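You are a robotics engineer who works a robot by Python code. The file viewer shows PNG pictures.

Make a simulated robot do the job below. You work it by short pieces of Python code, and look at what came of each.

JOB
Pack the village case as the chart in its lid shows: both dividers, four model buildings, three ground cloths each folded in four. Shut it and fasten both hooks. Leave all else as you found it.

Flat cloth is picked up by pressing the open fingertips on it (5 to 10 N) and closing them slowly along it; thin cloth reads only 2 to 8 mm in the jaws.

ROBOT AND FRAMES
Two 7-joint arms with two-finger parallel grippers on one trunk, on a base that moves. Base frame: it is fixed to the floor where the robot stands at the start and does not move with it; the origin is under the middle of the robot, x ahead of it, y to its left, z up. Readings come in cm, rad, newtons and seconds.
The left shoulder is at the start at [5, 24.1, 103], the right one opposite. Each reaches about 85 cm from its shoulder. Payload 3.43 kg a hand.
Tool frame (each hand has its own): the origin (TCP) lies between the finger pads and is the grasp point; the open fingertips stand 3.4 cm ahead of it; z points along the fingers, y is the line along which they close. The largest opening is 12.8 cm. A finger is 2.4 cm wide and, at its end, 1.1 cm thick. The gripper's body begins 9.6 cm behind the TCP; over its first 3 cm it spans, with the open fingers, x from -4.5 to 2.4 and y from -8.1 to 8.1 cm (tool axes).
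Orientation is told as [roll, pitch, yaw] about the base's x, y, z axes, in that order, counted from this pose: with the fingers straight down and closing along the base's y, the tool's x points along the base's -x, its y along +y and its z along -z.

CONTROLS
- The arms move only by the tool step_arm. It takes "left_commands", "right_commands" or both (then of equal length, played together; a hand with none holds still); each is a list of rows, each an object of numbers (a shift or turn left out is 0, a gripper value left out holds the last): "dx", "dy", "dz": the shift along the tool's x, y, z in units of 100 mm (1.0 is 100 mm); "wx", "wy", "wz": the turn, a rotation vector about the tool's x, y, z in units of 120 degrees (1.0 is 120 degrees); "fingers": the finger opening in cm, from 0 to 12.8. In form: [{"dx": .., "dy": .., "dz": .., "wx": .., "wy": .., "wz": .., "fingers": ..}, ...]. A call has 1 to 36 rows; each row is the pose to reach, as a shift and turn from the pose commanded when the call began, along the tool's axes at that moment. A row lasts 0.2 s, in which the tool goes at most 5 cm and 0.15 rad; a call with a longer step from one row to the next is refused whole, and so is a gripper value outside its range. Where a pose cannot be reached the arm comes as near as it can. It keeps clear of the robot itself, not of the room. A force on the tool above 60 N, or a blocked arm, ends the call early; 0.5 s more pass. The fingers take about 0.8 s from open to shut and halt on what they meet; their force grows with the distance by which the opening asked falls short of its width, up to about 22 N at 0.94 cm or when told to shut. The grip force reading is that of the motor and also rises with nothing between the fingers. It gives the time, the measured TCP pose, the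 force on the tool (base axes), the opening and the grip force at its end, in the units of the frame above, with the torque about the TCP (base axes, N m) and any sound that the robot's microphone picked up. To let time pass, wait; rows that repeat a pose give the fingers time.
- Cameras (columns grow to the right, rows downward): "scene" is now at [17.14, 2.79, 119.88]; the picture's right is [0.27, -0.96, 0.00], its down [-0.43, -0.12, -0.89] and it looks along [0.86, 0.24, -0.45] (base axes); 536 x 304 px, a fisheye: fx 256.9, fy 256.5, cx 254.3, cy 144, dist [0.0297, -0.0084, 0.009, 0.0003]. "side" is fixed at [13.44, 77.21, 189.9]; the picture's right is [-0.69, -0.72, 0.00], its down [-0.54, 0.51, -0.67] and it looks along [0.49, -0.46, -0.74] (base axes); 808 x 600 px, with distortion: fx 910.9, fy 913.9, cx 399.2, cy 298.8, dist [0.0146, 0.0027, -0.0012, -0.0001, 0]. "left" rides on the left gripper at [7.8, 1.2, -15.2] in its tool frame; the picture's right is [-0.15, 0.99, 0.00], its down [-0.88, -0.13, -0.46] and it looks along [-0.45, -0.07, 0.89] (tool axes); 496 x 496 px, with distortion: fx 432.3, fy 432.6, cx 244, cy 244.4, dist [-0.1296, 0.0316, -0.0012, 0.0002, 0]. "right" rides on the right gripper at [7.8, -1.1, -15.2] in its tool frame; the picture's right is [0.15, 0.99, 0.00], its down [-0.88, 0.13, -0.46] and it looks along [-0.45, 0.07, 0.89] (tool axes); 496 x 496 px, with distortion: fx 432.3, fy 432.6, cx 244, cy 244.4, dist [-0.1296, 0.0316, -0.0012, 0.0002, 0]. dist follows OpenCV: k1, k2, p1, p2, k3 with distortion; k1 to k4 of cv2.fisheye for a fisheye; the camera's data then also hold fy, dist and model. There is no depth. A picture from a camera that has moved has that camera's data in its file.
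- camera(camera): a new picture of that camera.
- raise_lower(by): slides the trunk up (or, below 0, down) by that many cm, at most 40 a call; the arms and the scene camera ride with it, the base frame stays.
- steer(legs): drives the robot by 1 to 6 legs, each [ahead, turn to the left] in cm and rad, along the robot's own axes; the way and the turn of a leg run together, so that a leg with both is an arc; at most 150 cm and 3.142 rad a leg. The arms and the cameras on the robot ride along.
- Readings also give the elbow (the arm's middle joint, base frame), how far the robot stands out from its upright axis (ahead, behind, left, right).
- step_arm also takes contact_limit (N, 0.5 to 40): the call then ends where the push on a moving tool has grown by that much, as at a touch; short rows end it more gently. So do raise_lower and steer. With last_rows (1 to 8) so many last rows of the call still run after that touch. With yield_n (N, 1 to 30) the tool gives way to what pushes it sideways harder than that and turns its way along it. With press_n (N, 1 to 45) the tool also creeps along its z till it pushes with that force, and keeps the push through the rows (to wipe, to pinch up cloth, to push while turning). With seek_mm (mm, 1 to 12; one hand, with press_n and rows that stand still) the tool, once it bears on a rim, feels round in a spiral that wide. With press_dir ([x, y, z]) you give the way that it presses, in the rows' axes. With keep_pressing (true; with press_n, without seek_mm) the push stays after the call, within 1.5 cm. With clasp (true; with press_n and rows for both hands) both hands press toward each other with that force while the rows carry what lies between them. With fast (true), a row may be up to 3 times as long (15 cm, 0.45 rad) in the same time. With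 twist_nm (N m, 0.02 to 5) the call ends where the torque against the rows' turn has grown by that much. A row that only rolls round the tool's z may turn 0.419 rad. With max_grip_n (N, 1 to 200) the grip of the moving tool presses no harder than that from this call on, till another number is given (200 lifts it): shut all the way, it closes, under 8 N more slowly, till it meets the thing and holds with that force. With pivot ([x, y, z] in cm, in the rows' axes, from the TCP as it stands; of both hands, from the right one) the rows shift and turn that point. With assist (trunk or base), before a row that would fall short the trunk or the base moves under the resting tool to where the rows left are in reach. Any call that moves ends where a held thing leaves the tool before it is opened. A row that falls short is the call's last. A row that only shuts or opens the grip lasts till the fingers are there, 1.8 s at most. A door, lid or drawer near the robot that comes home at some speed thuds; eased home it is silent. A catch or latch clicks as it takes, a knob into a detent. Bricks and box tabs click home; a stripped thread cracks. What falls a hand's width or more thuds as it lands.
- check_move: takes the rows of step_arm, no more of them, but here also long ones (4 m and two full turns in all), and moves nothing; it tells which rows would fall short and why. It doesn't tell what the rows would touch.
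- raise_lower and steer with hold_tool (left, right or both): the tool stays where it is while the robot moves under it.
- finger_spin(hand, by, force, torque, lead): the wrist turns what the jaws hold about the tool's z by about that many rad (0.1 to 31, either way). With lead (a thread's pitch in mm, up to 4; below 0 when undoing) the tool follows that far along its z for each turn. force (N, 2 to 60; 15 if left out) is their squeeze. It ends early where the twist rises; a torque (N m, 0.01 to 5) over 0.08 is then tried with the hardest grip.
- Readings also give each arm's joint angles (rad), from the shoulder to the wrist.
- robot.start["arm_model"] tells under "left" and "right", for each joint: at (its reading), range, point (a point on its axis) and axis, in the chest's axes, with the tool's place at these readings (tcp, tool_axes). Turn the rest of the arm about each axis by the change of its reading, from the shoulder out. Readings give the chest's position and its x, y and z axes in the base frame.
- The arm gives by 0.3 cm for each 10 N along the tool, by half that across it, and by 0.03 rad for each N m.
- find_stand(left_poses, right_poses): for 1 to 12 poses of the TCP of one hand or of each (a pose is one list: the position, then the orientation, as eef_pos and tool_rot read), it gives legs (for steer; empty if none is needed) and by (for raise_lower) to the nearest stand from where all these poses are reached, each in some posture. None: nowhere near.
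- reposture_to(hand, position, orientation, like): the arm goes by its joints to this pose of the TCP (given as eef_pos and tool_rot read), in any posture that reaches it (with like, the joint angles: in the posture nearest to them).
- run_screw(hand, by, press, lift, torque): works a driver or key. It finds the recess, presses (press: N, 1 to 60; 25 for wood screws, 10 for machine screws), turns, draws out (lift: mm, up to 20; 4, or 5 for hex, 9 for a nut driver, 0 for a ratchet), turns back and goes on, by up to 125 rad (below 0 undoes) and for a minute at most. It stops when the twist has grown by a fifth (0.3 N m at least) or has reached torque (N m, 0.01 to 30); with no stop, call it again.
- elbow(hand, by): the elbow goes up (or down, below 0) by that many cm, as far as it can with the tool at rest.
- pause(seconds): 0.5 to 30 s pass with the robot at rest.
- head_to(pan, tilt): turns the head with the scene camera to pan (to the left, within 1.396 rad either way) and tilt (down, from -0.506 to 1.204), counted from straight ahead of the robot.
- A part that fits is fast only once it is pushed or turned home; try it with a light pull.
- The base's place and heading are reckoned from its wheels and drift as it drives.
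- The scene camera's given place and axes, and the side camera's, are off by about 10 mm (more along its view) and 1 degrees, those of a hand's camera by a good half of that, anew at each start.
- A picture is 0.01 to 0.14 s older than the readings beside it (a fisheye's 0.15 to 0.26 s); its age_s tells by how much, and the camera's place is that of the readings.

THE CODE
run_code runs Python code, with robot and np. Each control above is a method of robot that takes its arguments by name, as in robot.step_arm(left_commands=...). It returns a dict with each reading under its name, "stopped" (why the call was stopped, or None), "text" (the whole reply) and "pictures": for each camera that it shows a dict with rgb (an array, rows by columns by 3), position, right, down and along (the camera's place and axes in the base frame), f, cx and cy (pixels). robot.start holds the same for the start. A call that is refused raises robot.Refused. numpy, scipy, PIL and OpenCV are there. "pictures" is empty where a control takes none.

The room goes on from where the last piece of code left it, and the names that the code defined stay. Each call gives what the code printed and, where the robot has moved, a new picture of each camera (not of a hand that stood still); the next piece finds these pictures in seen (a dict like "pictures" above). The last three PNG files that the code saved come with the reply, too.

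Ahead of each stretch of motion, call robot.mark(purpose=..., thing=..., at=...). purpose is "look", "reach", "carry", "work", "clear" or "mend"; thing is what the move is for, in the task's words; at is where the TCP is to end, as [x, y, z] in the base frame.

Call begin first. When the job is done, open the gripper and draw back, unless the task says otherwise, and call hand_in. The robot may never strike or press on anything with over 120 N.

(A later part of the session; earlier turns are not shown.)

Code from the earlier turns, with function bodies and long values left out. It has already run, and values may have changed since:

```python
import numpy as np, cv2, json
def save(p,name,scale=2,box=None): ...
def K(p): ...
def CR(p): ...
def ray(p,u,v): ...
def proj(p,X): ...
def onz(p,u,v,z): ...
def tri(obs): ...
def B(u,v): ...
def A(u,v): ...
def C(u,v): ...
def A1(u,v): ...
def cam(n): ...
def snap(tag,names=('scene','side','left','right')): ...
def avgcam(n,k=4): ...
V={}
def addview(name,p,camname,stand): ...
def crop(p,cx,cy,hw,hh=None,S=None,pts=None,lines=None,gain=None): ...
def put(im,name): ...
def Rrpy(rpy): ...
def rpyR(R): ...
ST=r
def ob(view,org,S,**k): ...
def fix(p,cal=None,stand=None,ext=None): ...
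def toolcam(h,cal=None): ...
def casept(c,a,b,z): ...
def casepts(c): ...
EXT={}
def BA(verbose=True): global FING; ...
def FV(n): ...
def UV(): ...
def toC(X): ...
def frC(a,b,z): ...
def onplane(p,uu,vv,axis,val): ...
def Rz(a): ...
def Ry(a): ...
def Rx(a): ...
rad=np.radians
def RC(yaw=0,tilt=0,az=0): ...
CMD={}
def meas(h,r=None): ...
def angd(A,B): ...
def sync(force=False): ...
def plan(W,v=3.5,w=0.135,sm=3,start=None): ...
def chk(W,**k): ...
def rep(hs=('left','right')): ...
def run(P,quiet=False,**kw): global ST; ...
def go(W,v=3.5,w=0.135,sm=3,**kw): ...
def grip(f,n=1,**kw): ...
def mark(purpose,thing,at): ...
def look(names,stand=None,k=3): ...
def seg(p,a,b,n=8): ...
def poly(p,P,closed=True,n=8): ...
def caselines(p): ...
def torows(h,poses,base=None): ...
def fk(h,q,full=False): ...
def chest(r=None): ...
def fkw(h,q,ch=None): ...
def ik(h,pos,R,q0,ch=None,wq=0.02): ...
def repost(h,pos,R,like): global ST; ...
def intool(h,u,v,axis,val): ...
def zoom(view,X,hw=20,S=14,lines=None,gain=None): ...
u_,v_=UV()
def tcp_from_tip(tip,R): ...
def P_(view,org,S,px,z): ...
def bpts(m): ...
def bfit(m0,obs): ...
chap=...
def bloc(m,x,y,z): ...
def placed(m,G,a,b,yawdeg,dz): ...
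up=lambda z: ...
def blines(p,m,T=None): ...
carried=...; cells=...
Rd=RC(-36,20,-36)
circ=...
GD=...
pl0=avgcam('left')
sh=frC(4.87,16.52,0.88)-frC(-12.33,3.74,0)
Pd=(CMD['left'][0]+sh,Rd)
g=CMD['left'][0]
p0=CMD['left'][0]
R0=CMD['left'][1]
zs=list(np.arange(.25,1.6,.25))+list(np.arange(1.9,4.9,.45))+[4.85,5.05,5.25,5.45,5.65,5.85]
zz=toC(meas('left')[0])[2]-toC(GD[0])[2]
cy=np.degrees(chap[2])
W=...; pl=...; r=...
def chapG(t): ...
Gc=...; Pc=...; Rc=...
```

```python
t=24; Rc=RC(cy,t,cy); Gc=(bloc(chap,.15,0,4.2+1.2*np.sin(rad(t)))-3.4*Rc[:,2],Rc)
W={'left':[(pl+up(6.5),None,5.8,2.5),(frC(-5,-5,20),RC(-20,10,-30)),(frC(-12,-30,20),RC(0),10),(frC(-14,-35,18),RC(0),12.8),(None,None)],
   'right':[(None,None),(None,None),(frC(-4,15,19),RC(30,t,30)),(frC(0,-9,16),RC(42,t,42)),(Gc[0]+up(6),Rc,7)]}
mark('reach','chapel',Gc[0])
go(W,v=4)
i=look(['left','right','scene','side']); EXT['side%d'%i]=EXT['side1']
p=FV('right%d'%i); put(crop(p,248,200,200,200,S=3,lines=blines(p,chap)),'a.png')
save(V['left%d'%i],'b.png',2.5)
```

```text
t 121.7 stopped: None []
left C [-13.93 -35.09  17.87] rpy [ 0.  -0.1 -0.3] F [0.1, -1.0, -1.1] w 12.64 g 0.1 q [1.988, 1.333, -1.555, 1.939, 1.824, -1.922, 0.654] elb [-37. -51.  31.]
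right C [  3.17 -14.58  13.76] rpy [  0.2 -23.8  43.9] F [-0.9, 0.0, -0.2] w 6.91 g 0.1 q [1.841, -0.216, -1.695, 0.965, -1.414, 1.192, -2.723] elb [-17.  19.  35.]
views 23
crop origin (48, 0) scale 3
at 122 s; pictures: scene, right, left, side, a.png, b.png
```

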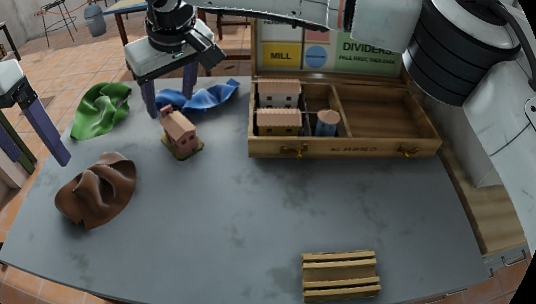

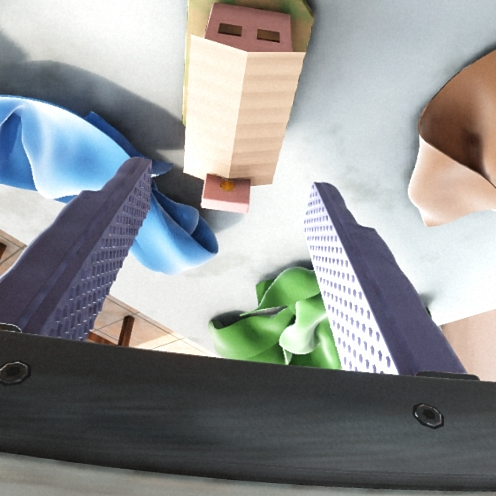

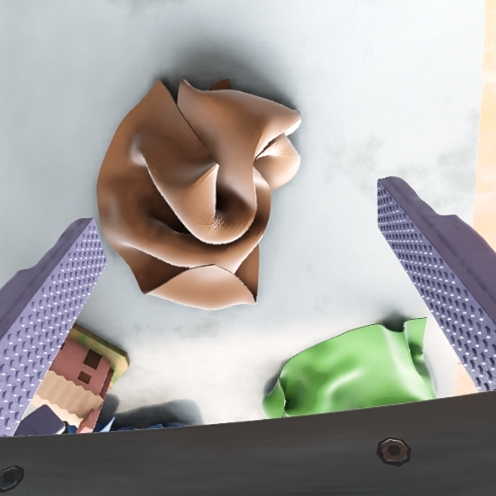

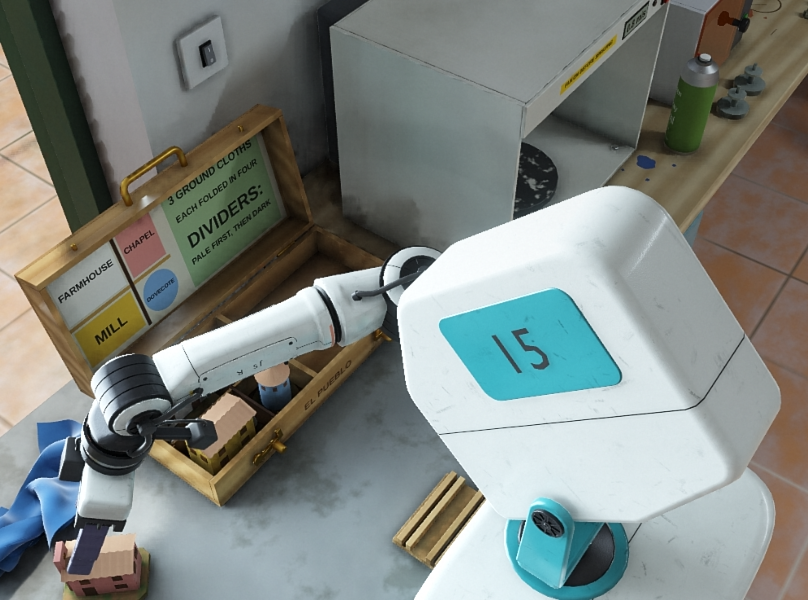

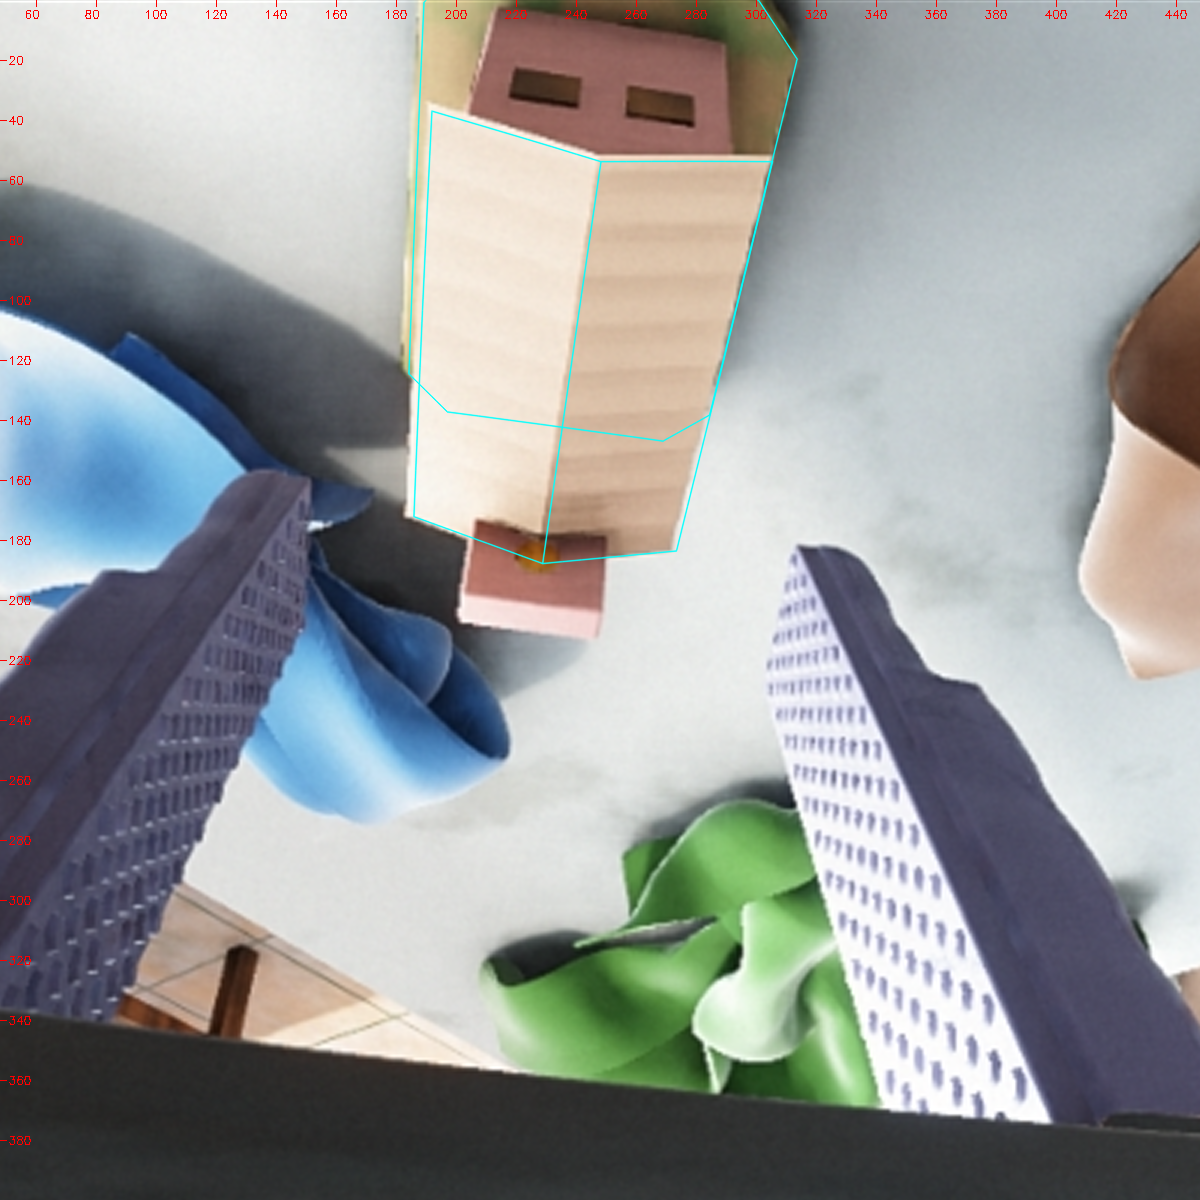

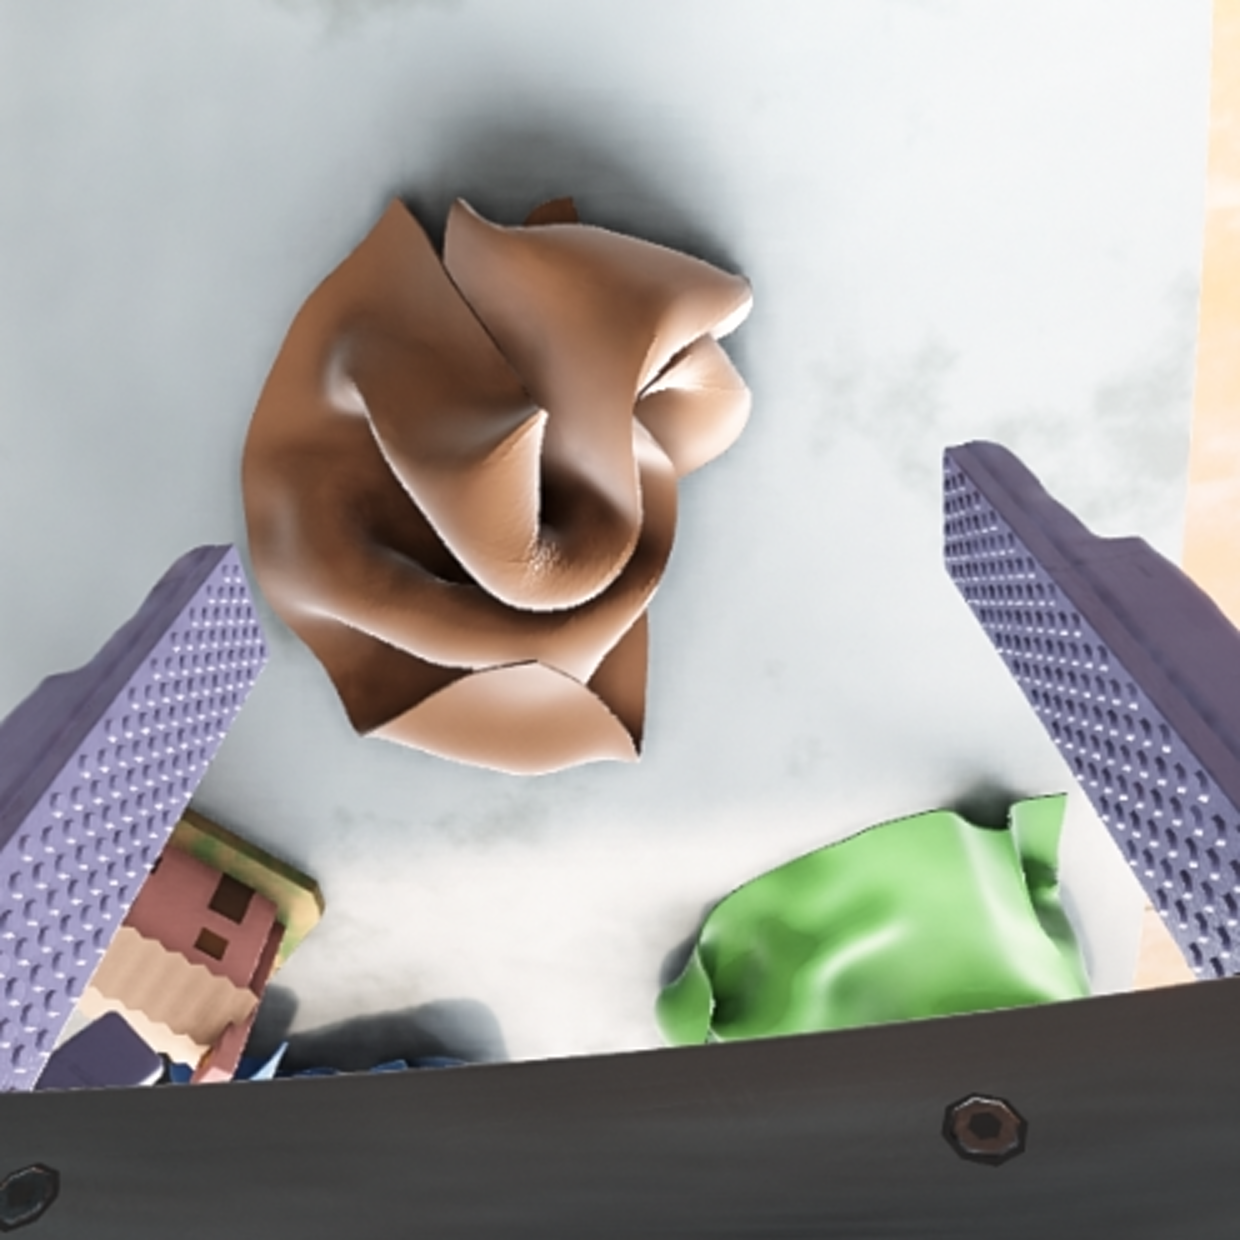

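```python
mark('reach','chapel',Gc[0])
go({'right':[(Gc[0]-Rc[:,1]*.05,Rc,6.8)]},v=2.2)
grip({'right':0})
GC=meas('right'); pr0=avgcam('right'); Pc=placed(chap,GC,14.48,16.52,0,.88); g=CMD['right'][0]
if ST['right_width']>3.9:
    mark('carry','chapel',Pc[0])
    go({'right':[(g+up(4),None,None,1.8),(g+up(11)+v_*2,RC(cy-5,t,cy-5),None,2.5),(frC(10.5,5,19.3),RC(14,t,14)),(Pc[0]+up(10)-v_*.3,Pc[1]),(Pc[0]+up(5.4),Pc[1],None,1.8)]},v=3,w=.11)
    i=look(['right','scene','side']); EXT['side%d'%i]=EXT['side1']
    T=carried(GC,'right')
    p=FV('right%d'%i); put(np.hstack([crop(pr0,248,160,130,160,S=3),crop(p,248,160,130,160,S=3,lines=blines(p,chap,T)+cells(p))]),'a.png')
    p=FV('side%d'%i); put(crop(p,220,340,70,70,S=8,lines=blines(p,chap,T)+cells(p)),'b.png')
    print({k:toC(T(v)).round(2).tolist() for k,v in bpts(chap).items() if k[0]!='r'})
```

```text
t 123.1 stopped: None []
right C [  3.24 -14.55   7.81] rpy [  0.2 -23.8  43.9] F [0.4, -0.2, 0.5] w 6.91 g 0.0 q [1.749, -0.208, -1.761, 1.011, -1.482, 1.094, -2.679] elb [-17.  19.  32.]
t 124.5 stopped: None []
right C [  3.24 -14.55   7.79] rpy [  0.2 -23.8  43.9] F [0.5, -0.3, 0.7] w 4.18 g 21.9 q [1.747, -0.208, -1.763, 1.011, -1.482, 1.094, -2.677] elb [-17.  19.  32.]
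t 128.9 stopped: None []
right C [13.19 16.62 13.92] rpy [  0.4 -23.7  -0.5] F [0.2, 0.4, -0.9] w 4.18 g 21.4 q [1.92, 0.377, -1.874, 1.248, -1.518, 1.236, -2.272] elb [-19.  37.  36.]
views 24
crop origin (118, 0) scale 3
crop origin (118, 0) scale 3
crop origin (150, 270) scale 8
{'NR1': [9.44, 19.02, 6.88], 'NR2': [10.34, 19.93, 6.88], 'NL1': [9.45, 14.09, 6.9], 'NL2': [10.35, 13.19, 6.9], 'FR1': [19.33, 19.04, 6.87], 'FR2': [18.42, 19.94, 6.87], 'FL1': [19.34, 14.11, 6.89], 'FL2': [18.44, 13.2, 6.89]}
at 129 s; pictures: scene, right, side, a.png, b.png
```

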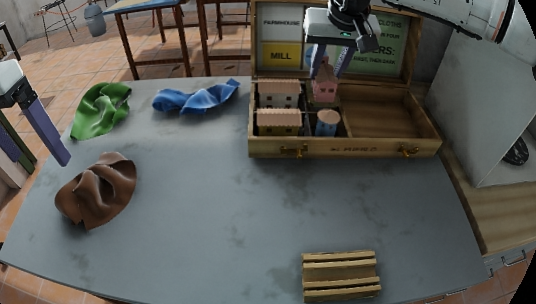

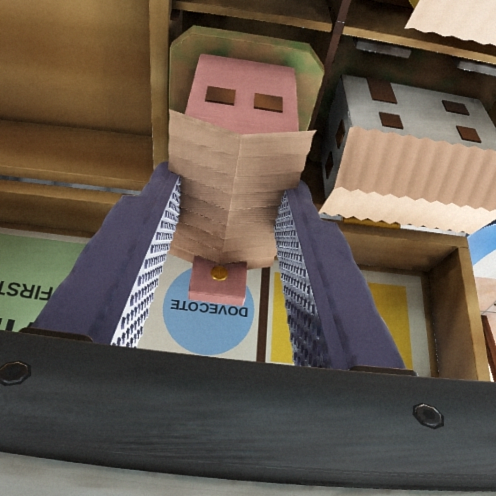

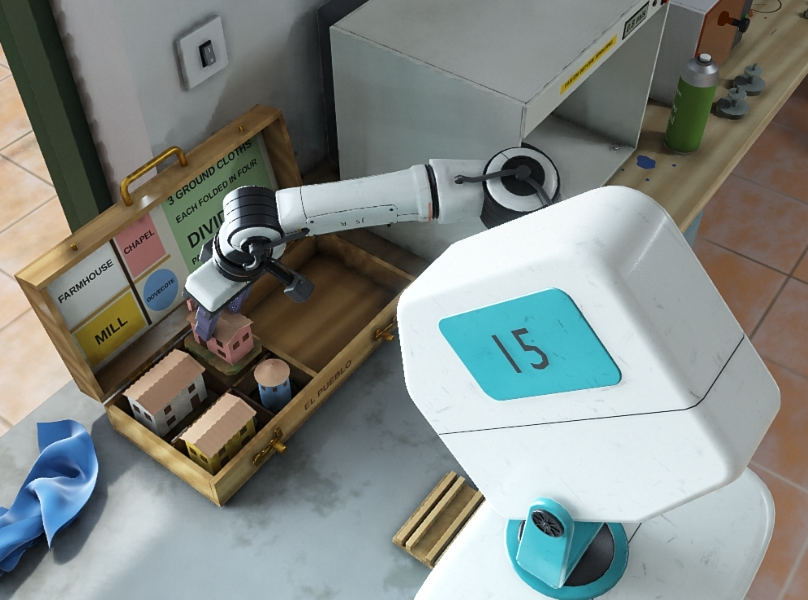

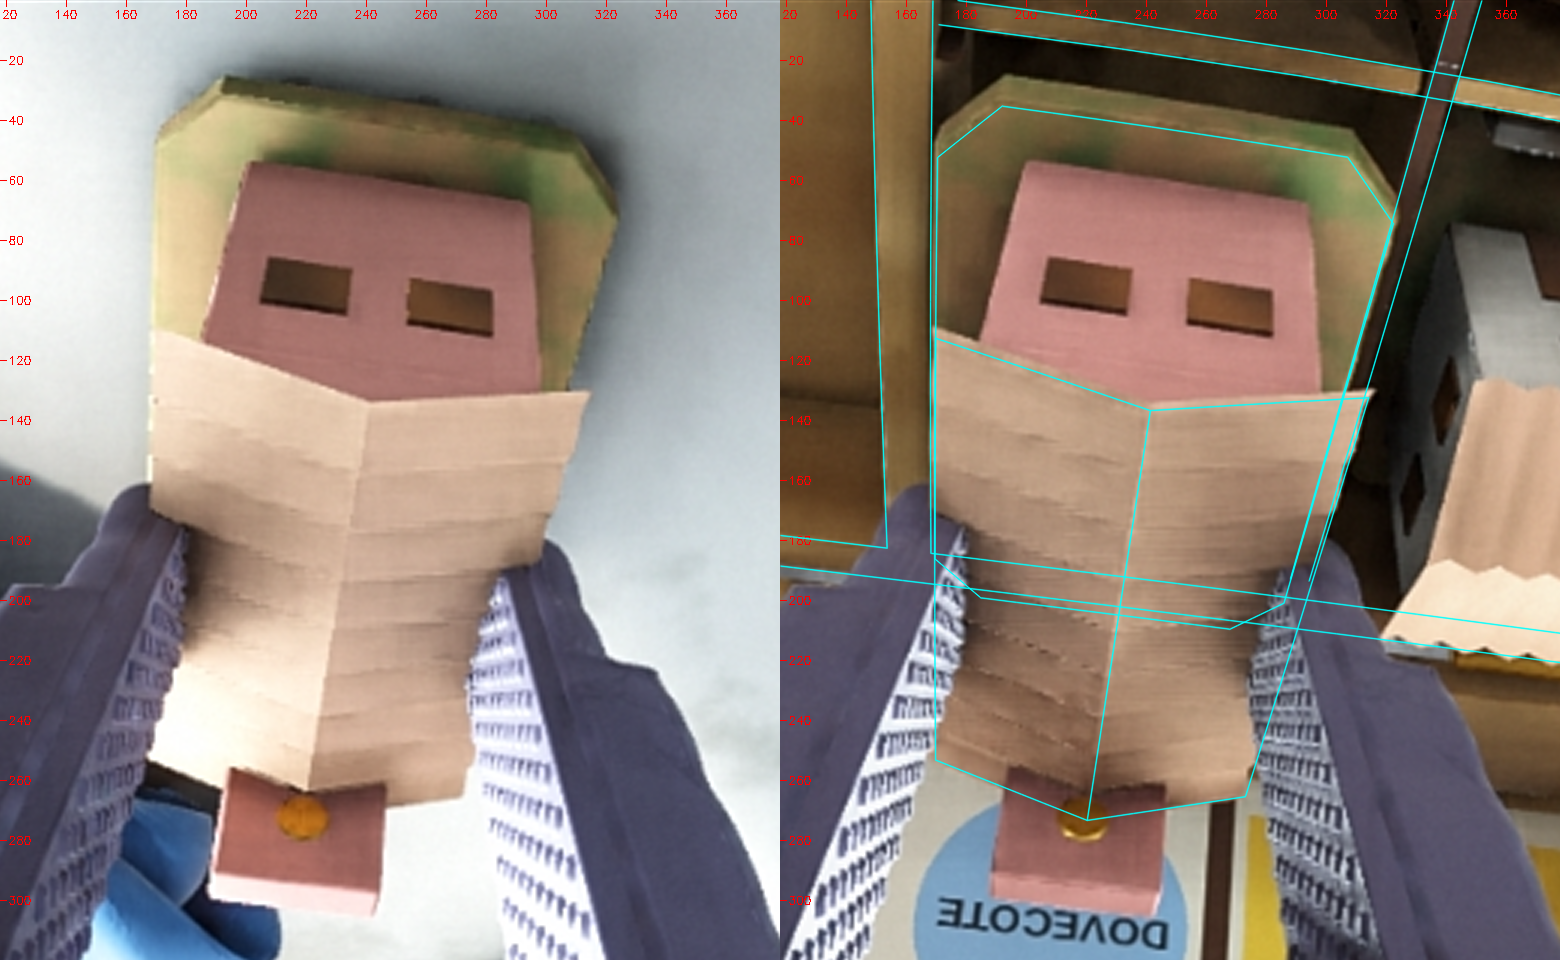

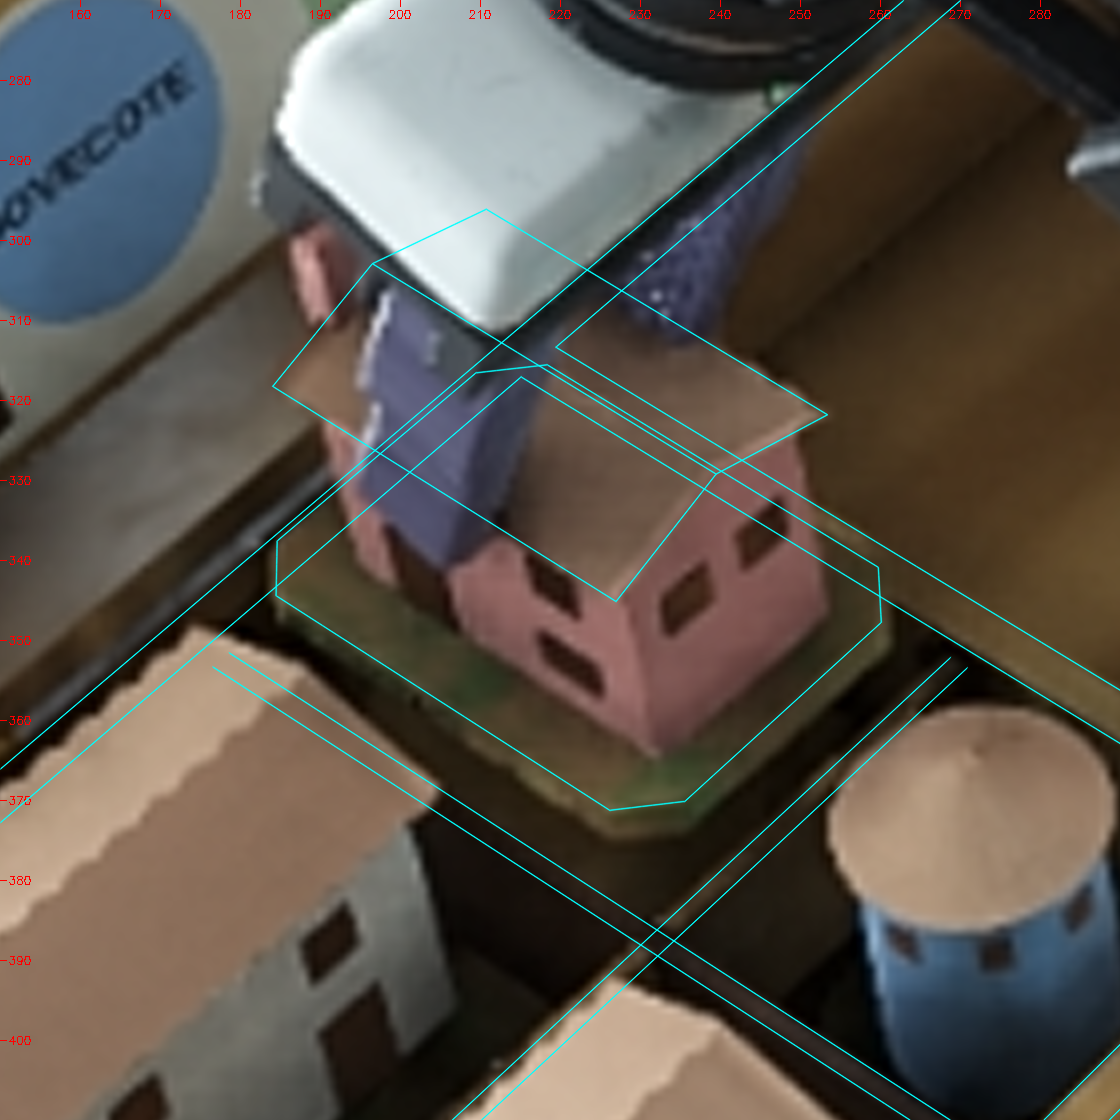

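```python
p0=CMD['right'][0]; R0=CMD['right'][1]
mark('carry','chapel',Pc[0])
zs=list(np.arange(.25,1.6,.25))+list(np.arange(1.9,4.9,.45))+[4.85,5.05,5.25,5.45,5.65,5.85]
run({'right':[(p0+(u_*.13-v_*.05)*min(1,z/.5)-[0,0,z],R0,None) for z in zs]},contact_limit=6)
zz=toC(meas('right')[0])[2]-toC(GC[0])[2]; print(zz)
if zz<1.15:
    mark('clear','chapel',CMD['right'][0]+up(7))
    grip({'right':4.85})
    pr=CMD['right'][0]
    go({'right':[(pr+up(1.2),None,4.85,.8),(pr+up(3),None,6,1.5),(pr+up(7.5)-u_*2,None,6.5,2.5),(frC(-2,10,21),RC(10,15,20),6.5)]})
    i=look(['right','scene','side']); EXT['side%d'%i]=EXT['side1']
    put(crop(FV('side%d'%i),215,390,110,110,S=5),'a.png')
```

```text
t 133.3 stopped: stopped in row 19 (right hand): the force on the tool changed by as much as was asked; the commanded pose now lies on the row's line, as far along as the tool got []
right C [13.35 16.5   8.7 ] rpy [  0.4 -23.8  -0.5] F [0.3, -1.0, 1.3] w 4.18 g 21.7 q [1.84, 0.38, -1.909, 1.276, -1.588, 1.152, -2.22] elb [-18.  37.  34.]
0.9099999999999966
t 134.0 stopped: None []
right C [13.35 16.49  8.69] rpy [  0.4 -23.8  -0.4] F [0.3, -1.0, 1.1] w 4.86 g 0.1 q [1.84, 0.38, -1.909, 1.276, -1.588, 1.152, -2.22] elb [-18.  37.  34.]
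t 136.9 stopped: None []
right C [-1.98 10.01 20.98] rpy [  2.4 -14.6   9.8] F [2.3, -0.3, 1.1] w 6.52 g 0.0 q [2.091, 0.438, -1.714, 1.628, -1.29, 1.456, -2.152] elb [-21.  39.  41.]
views 25
crop origin (105, 280) scale 5
at 137 s; pictures: scene, right, side, a.png
```

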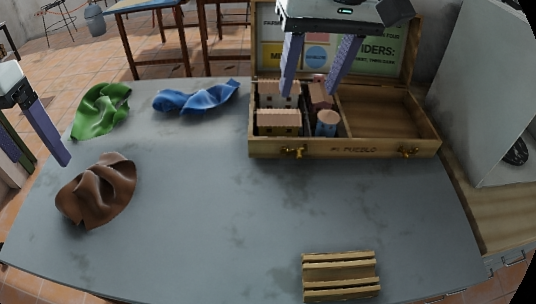

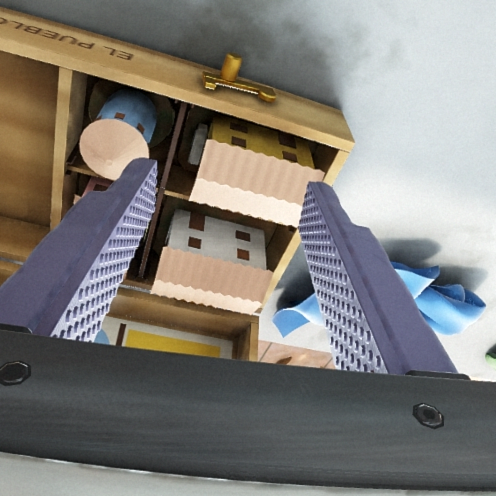

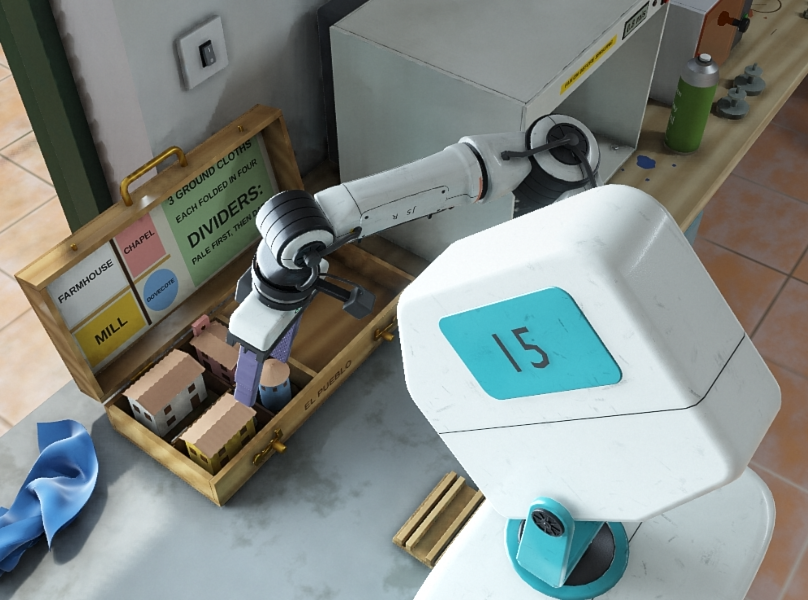

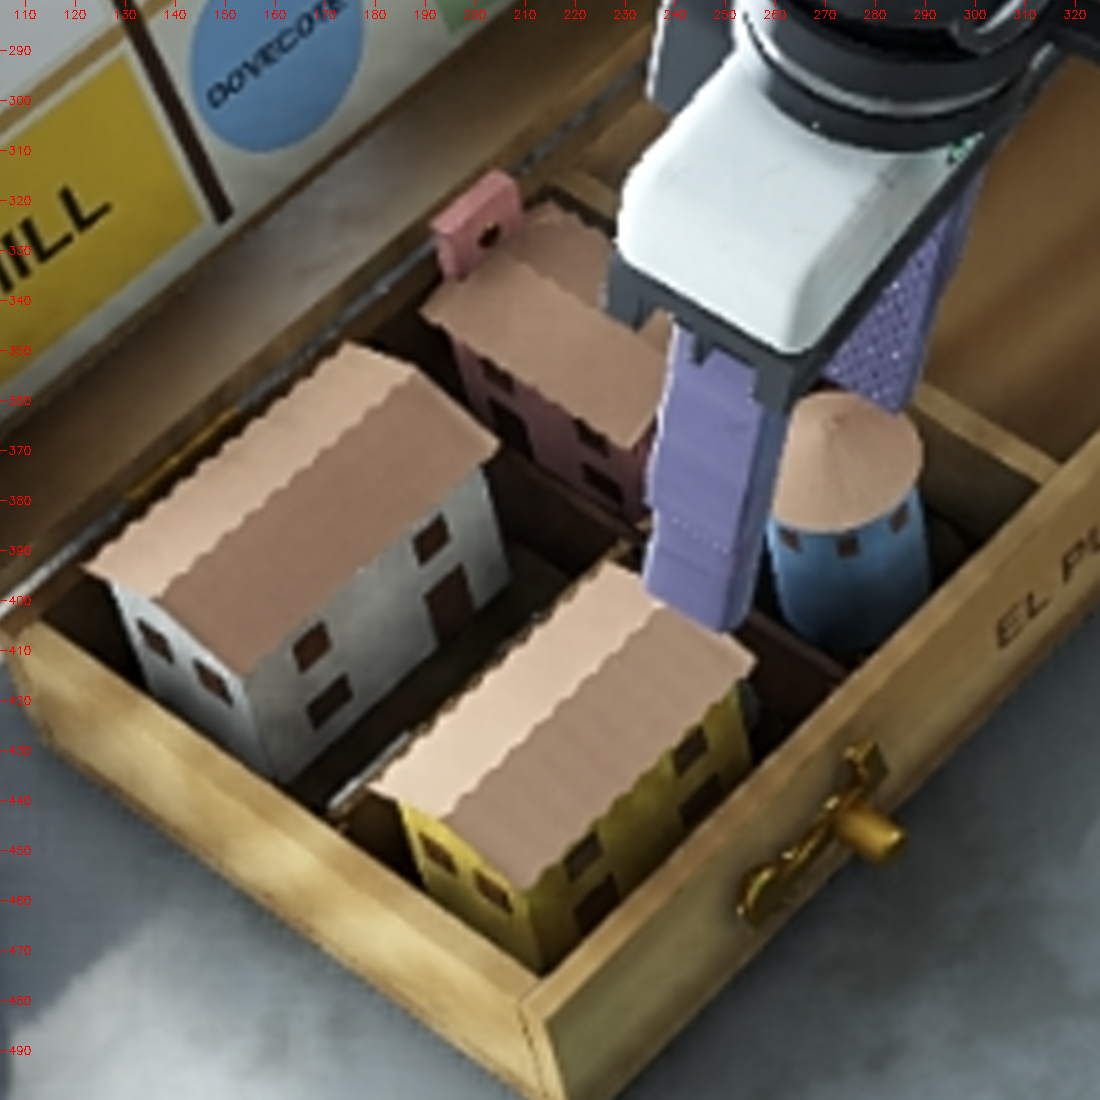

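```python
put(np.hstack([crop(V['left2'],270,118,100,110,S=4),crop(V['left23'],200,195,115,125,S=4)[:880]]),'a.png')
put(np.hstack([crop(V['scene25'],97,190,50,50,S=8,gain=.7),crop(V['right10'],400,145,55,80,S=5,gain=.7)]),'b.png')
put(crop(V['left2'],280,330,200,100,S=4),'c.png')
```

```text
crop origin (170, 8) scale 4
crop origin (85, 70) scale 4
crop origin (47, 140) scale 8
crop origin (345, 65) scale 5
crop origin (80, 230) scale 4
at 137 s; pictures: a.png, b.png, c.png
```

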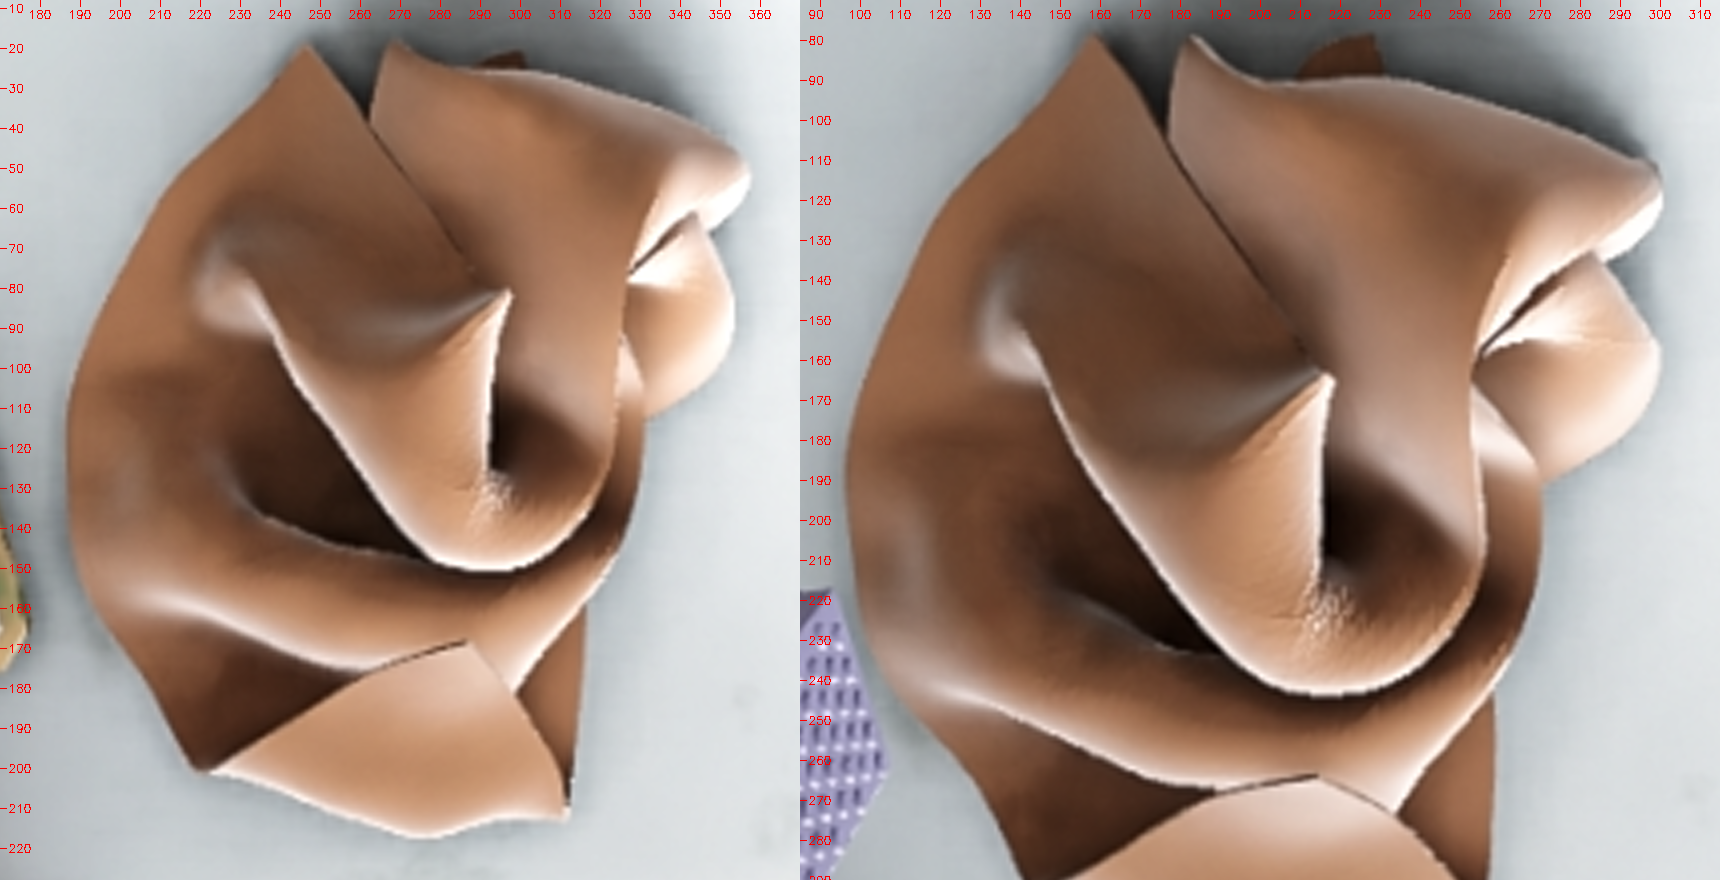

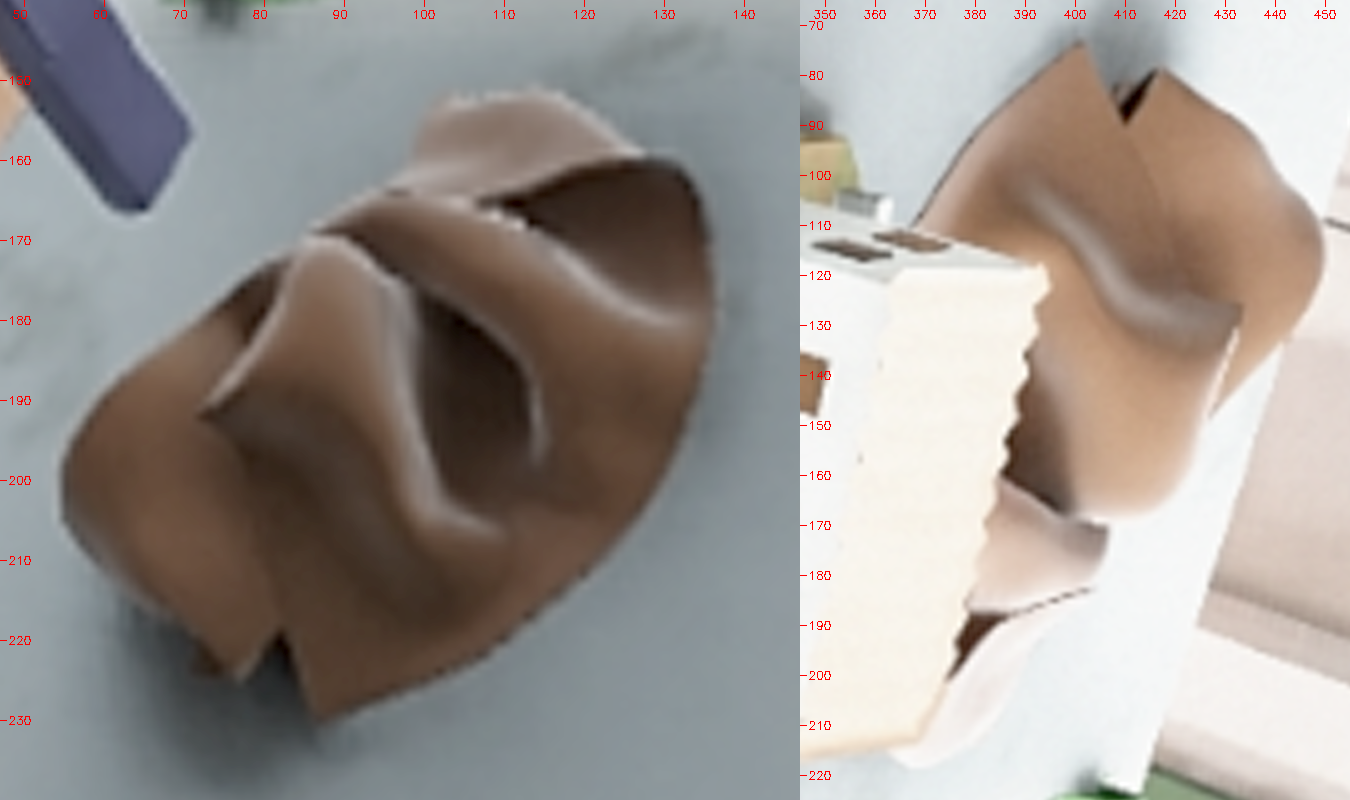

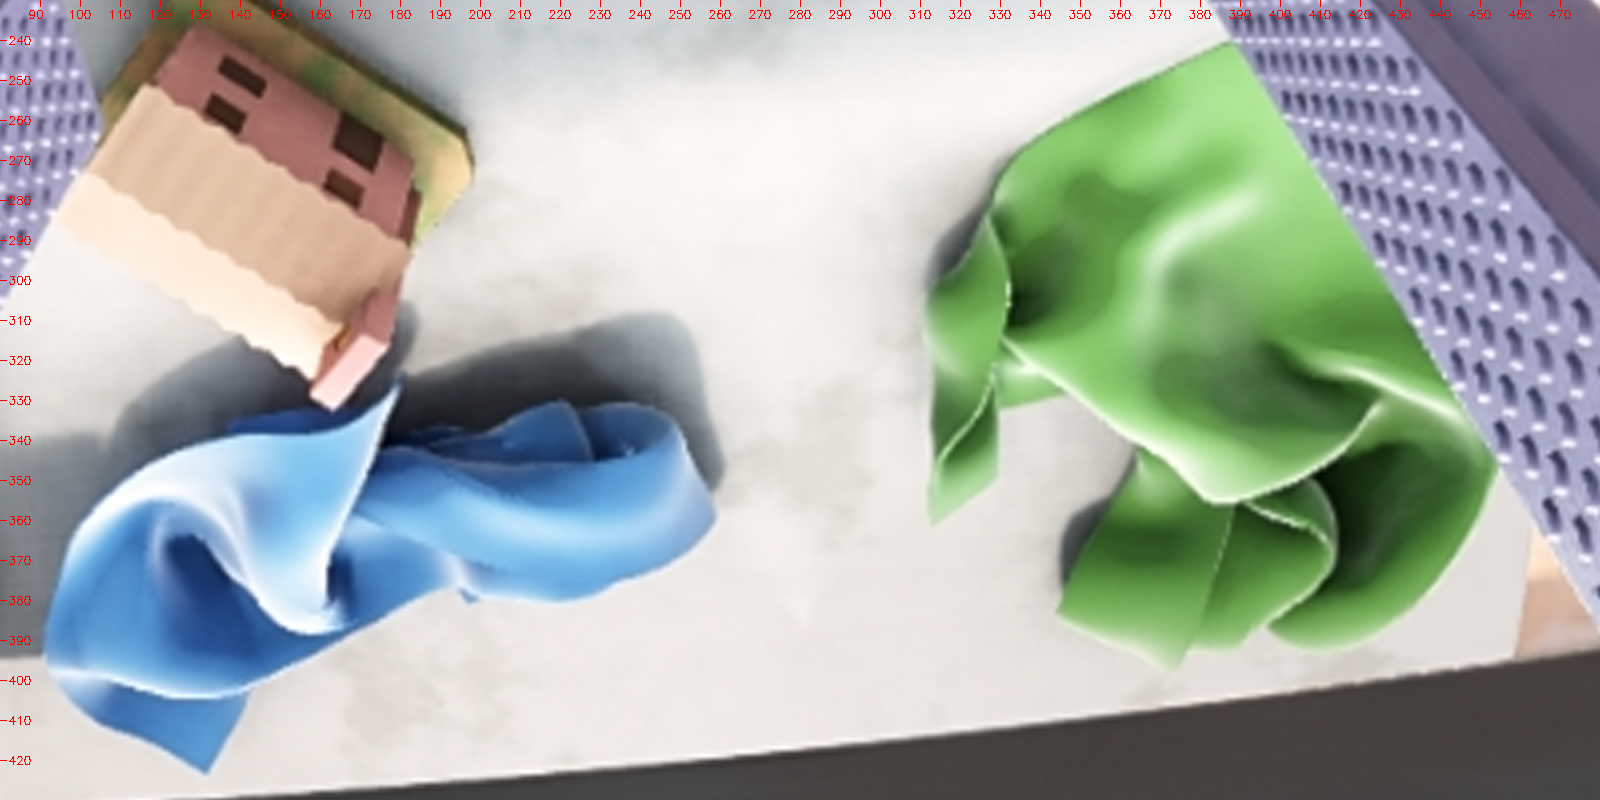

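```python
def T3(name,*obs):
    X,res=tri([(FV(v),u,w) for v,u,w in obs]); c=toC(X); print(name,c.round(1),res); return c
def l2(x,y): return ('left2',170+x/4,8+y/4)
def l23(x,y): return ('left23',85+(x-800)/4,70+y/4)
def s25(x,y): return ('scene25',47+x/8,140+y/8)
def r10(x,y): return ('right10',345+(x-800)/5,65+y/5)
A_=T3('A',l2(306,44),l23(1097,34),s25(321,722),r10(1085,41))
T3('A2',l2(395,39),l23(1192,34),s25(240,681),r10(1160,68))
T3('Cb',l2(521,51),l23(1372,34),s25(197,672))
T3('Pk',l2(511,292),l23(1331,378),s25(200,413),r10(1241,304))
B_=T3('B',l2(466,643),l23(1318,776),r10(1090,590))
T3('E1',l2(200,770),('left23',144,294),s25(690,175))
T3('E2',l2(568,818),('left23',256,305),s25(437,100))
T3('Lft',l2(750,180),l23(1661,190))
for px in [(160,200),(70,400),(90,580)]:
    print([onplane(FV('left2'),170+px[0]/4,8+px[1]/4,2,z).round(1) for z in (1,2.5)])
print('table left',onplane(FV('left23'),484,20,2,-.1),onplane(FV('left23'),455,390,2,-.1),'back',onplane(FV('scene25'),190,77,2,-.1),onplane(FV('scene25'),240,75.5,2,-.1),onplane(fix(V['side1'],ext=EXT['side1']),5,432,2,-.1))
print('green corner',T3('g',('left23',426,317.5),('scene25',70,136.5)))
def l2c(x,y): return ('left2',80+x/4,230+y/4)
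T3('blue near corner',l2c(402,378),('side1',49.5,551),('scene2',100+573/7,75+257/7))
T3('blue far corner',l2c(208,774),('right2',80+1334/6,130+1386/6),('side1',37,422.5))
put(np.hstack([crop(V['scene25'],102,110,42,42,S=9,gain=.8),crop(V['scene25'],195,100,50,42,S=9,gain=.8)]),'a.png')
put(crop(V['right23'],170,240,170,150,S=4),'b.png')
put(crop(V['side25'],55,495,55,90,S=6),'c.png')
```

```text
A [-19.5 -30.1   0.5] [0.06 0.1  0.04 0.07]
A2 [-19.3 -32.    1.7] [0.03 0.05 0.09 0.08]
Cb [-18.6 -34.9  -0. ] [0.06 0.06 0.  ]
Pk [-14.  -33.6   5. ] [0.05 0.1  0.01 0.06]
B [ -6.1 -31.9   4. ] [0.07 0.09 0.02]
E1 [ -2.7 -24.8   1.3] [0.14 0.27 0.14]
E2 [ -0.2 -34.2   1.4] [0.13 0.23 0.29]
Lft [-15.3 -39.7   1.1] [0.01 0.01]
[array([-16.7, -26.3,   1. ]), array([-16.8, -26.4,   2.5])]
[array([-12.6, -23.3,   1. ]), array([-12.8, -23.6,   2.5])]
[array([ -8.2, -22.9,   1. ]), array([ -8.6, -23.2,   2.5])]
table left [-20.18553021 -53.41594563  -0.1       ] [ 15.78842858 -53.8359472   -0.1       ] back [ 32.65938137 -19.55646805  -0.1       ] [32.88535572 -3.90189432 -0.1       ] [32.37226579 -9.23900676 -0.1       ]
g [  6.3 -50.3  -0.8] [0.46 0.46]
green corner [  6.3337849  -50.25870387  -0.79748479]
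blue near corner [ 12.2 -17.2   1.6] [0.17 0.43 0.6 ]
blue far corner [28.7 -6.1  1.6] [0.09 0.05 0.05]
crop origin (60, 68) scale 9
crop origin (145, 58) scale 9
crop origin (0, 90) scale 4
crop origin (0, 405) scale 6
at 137 s; pictures: a.png, b.png, c.png
```

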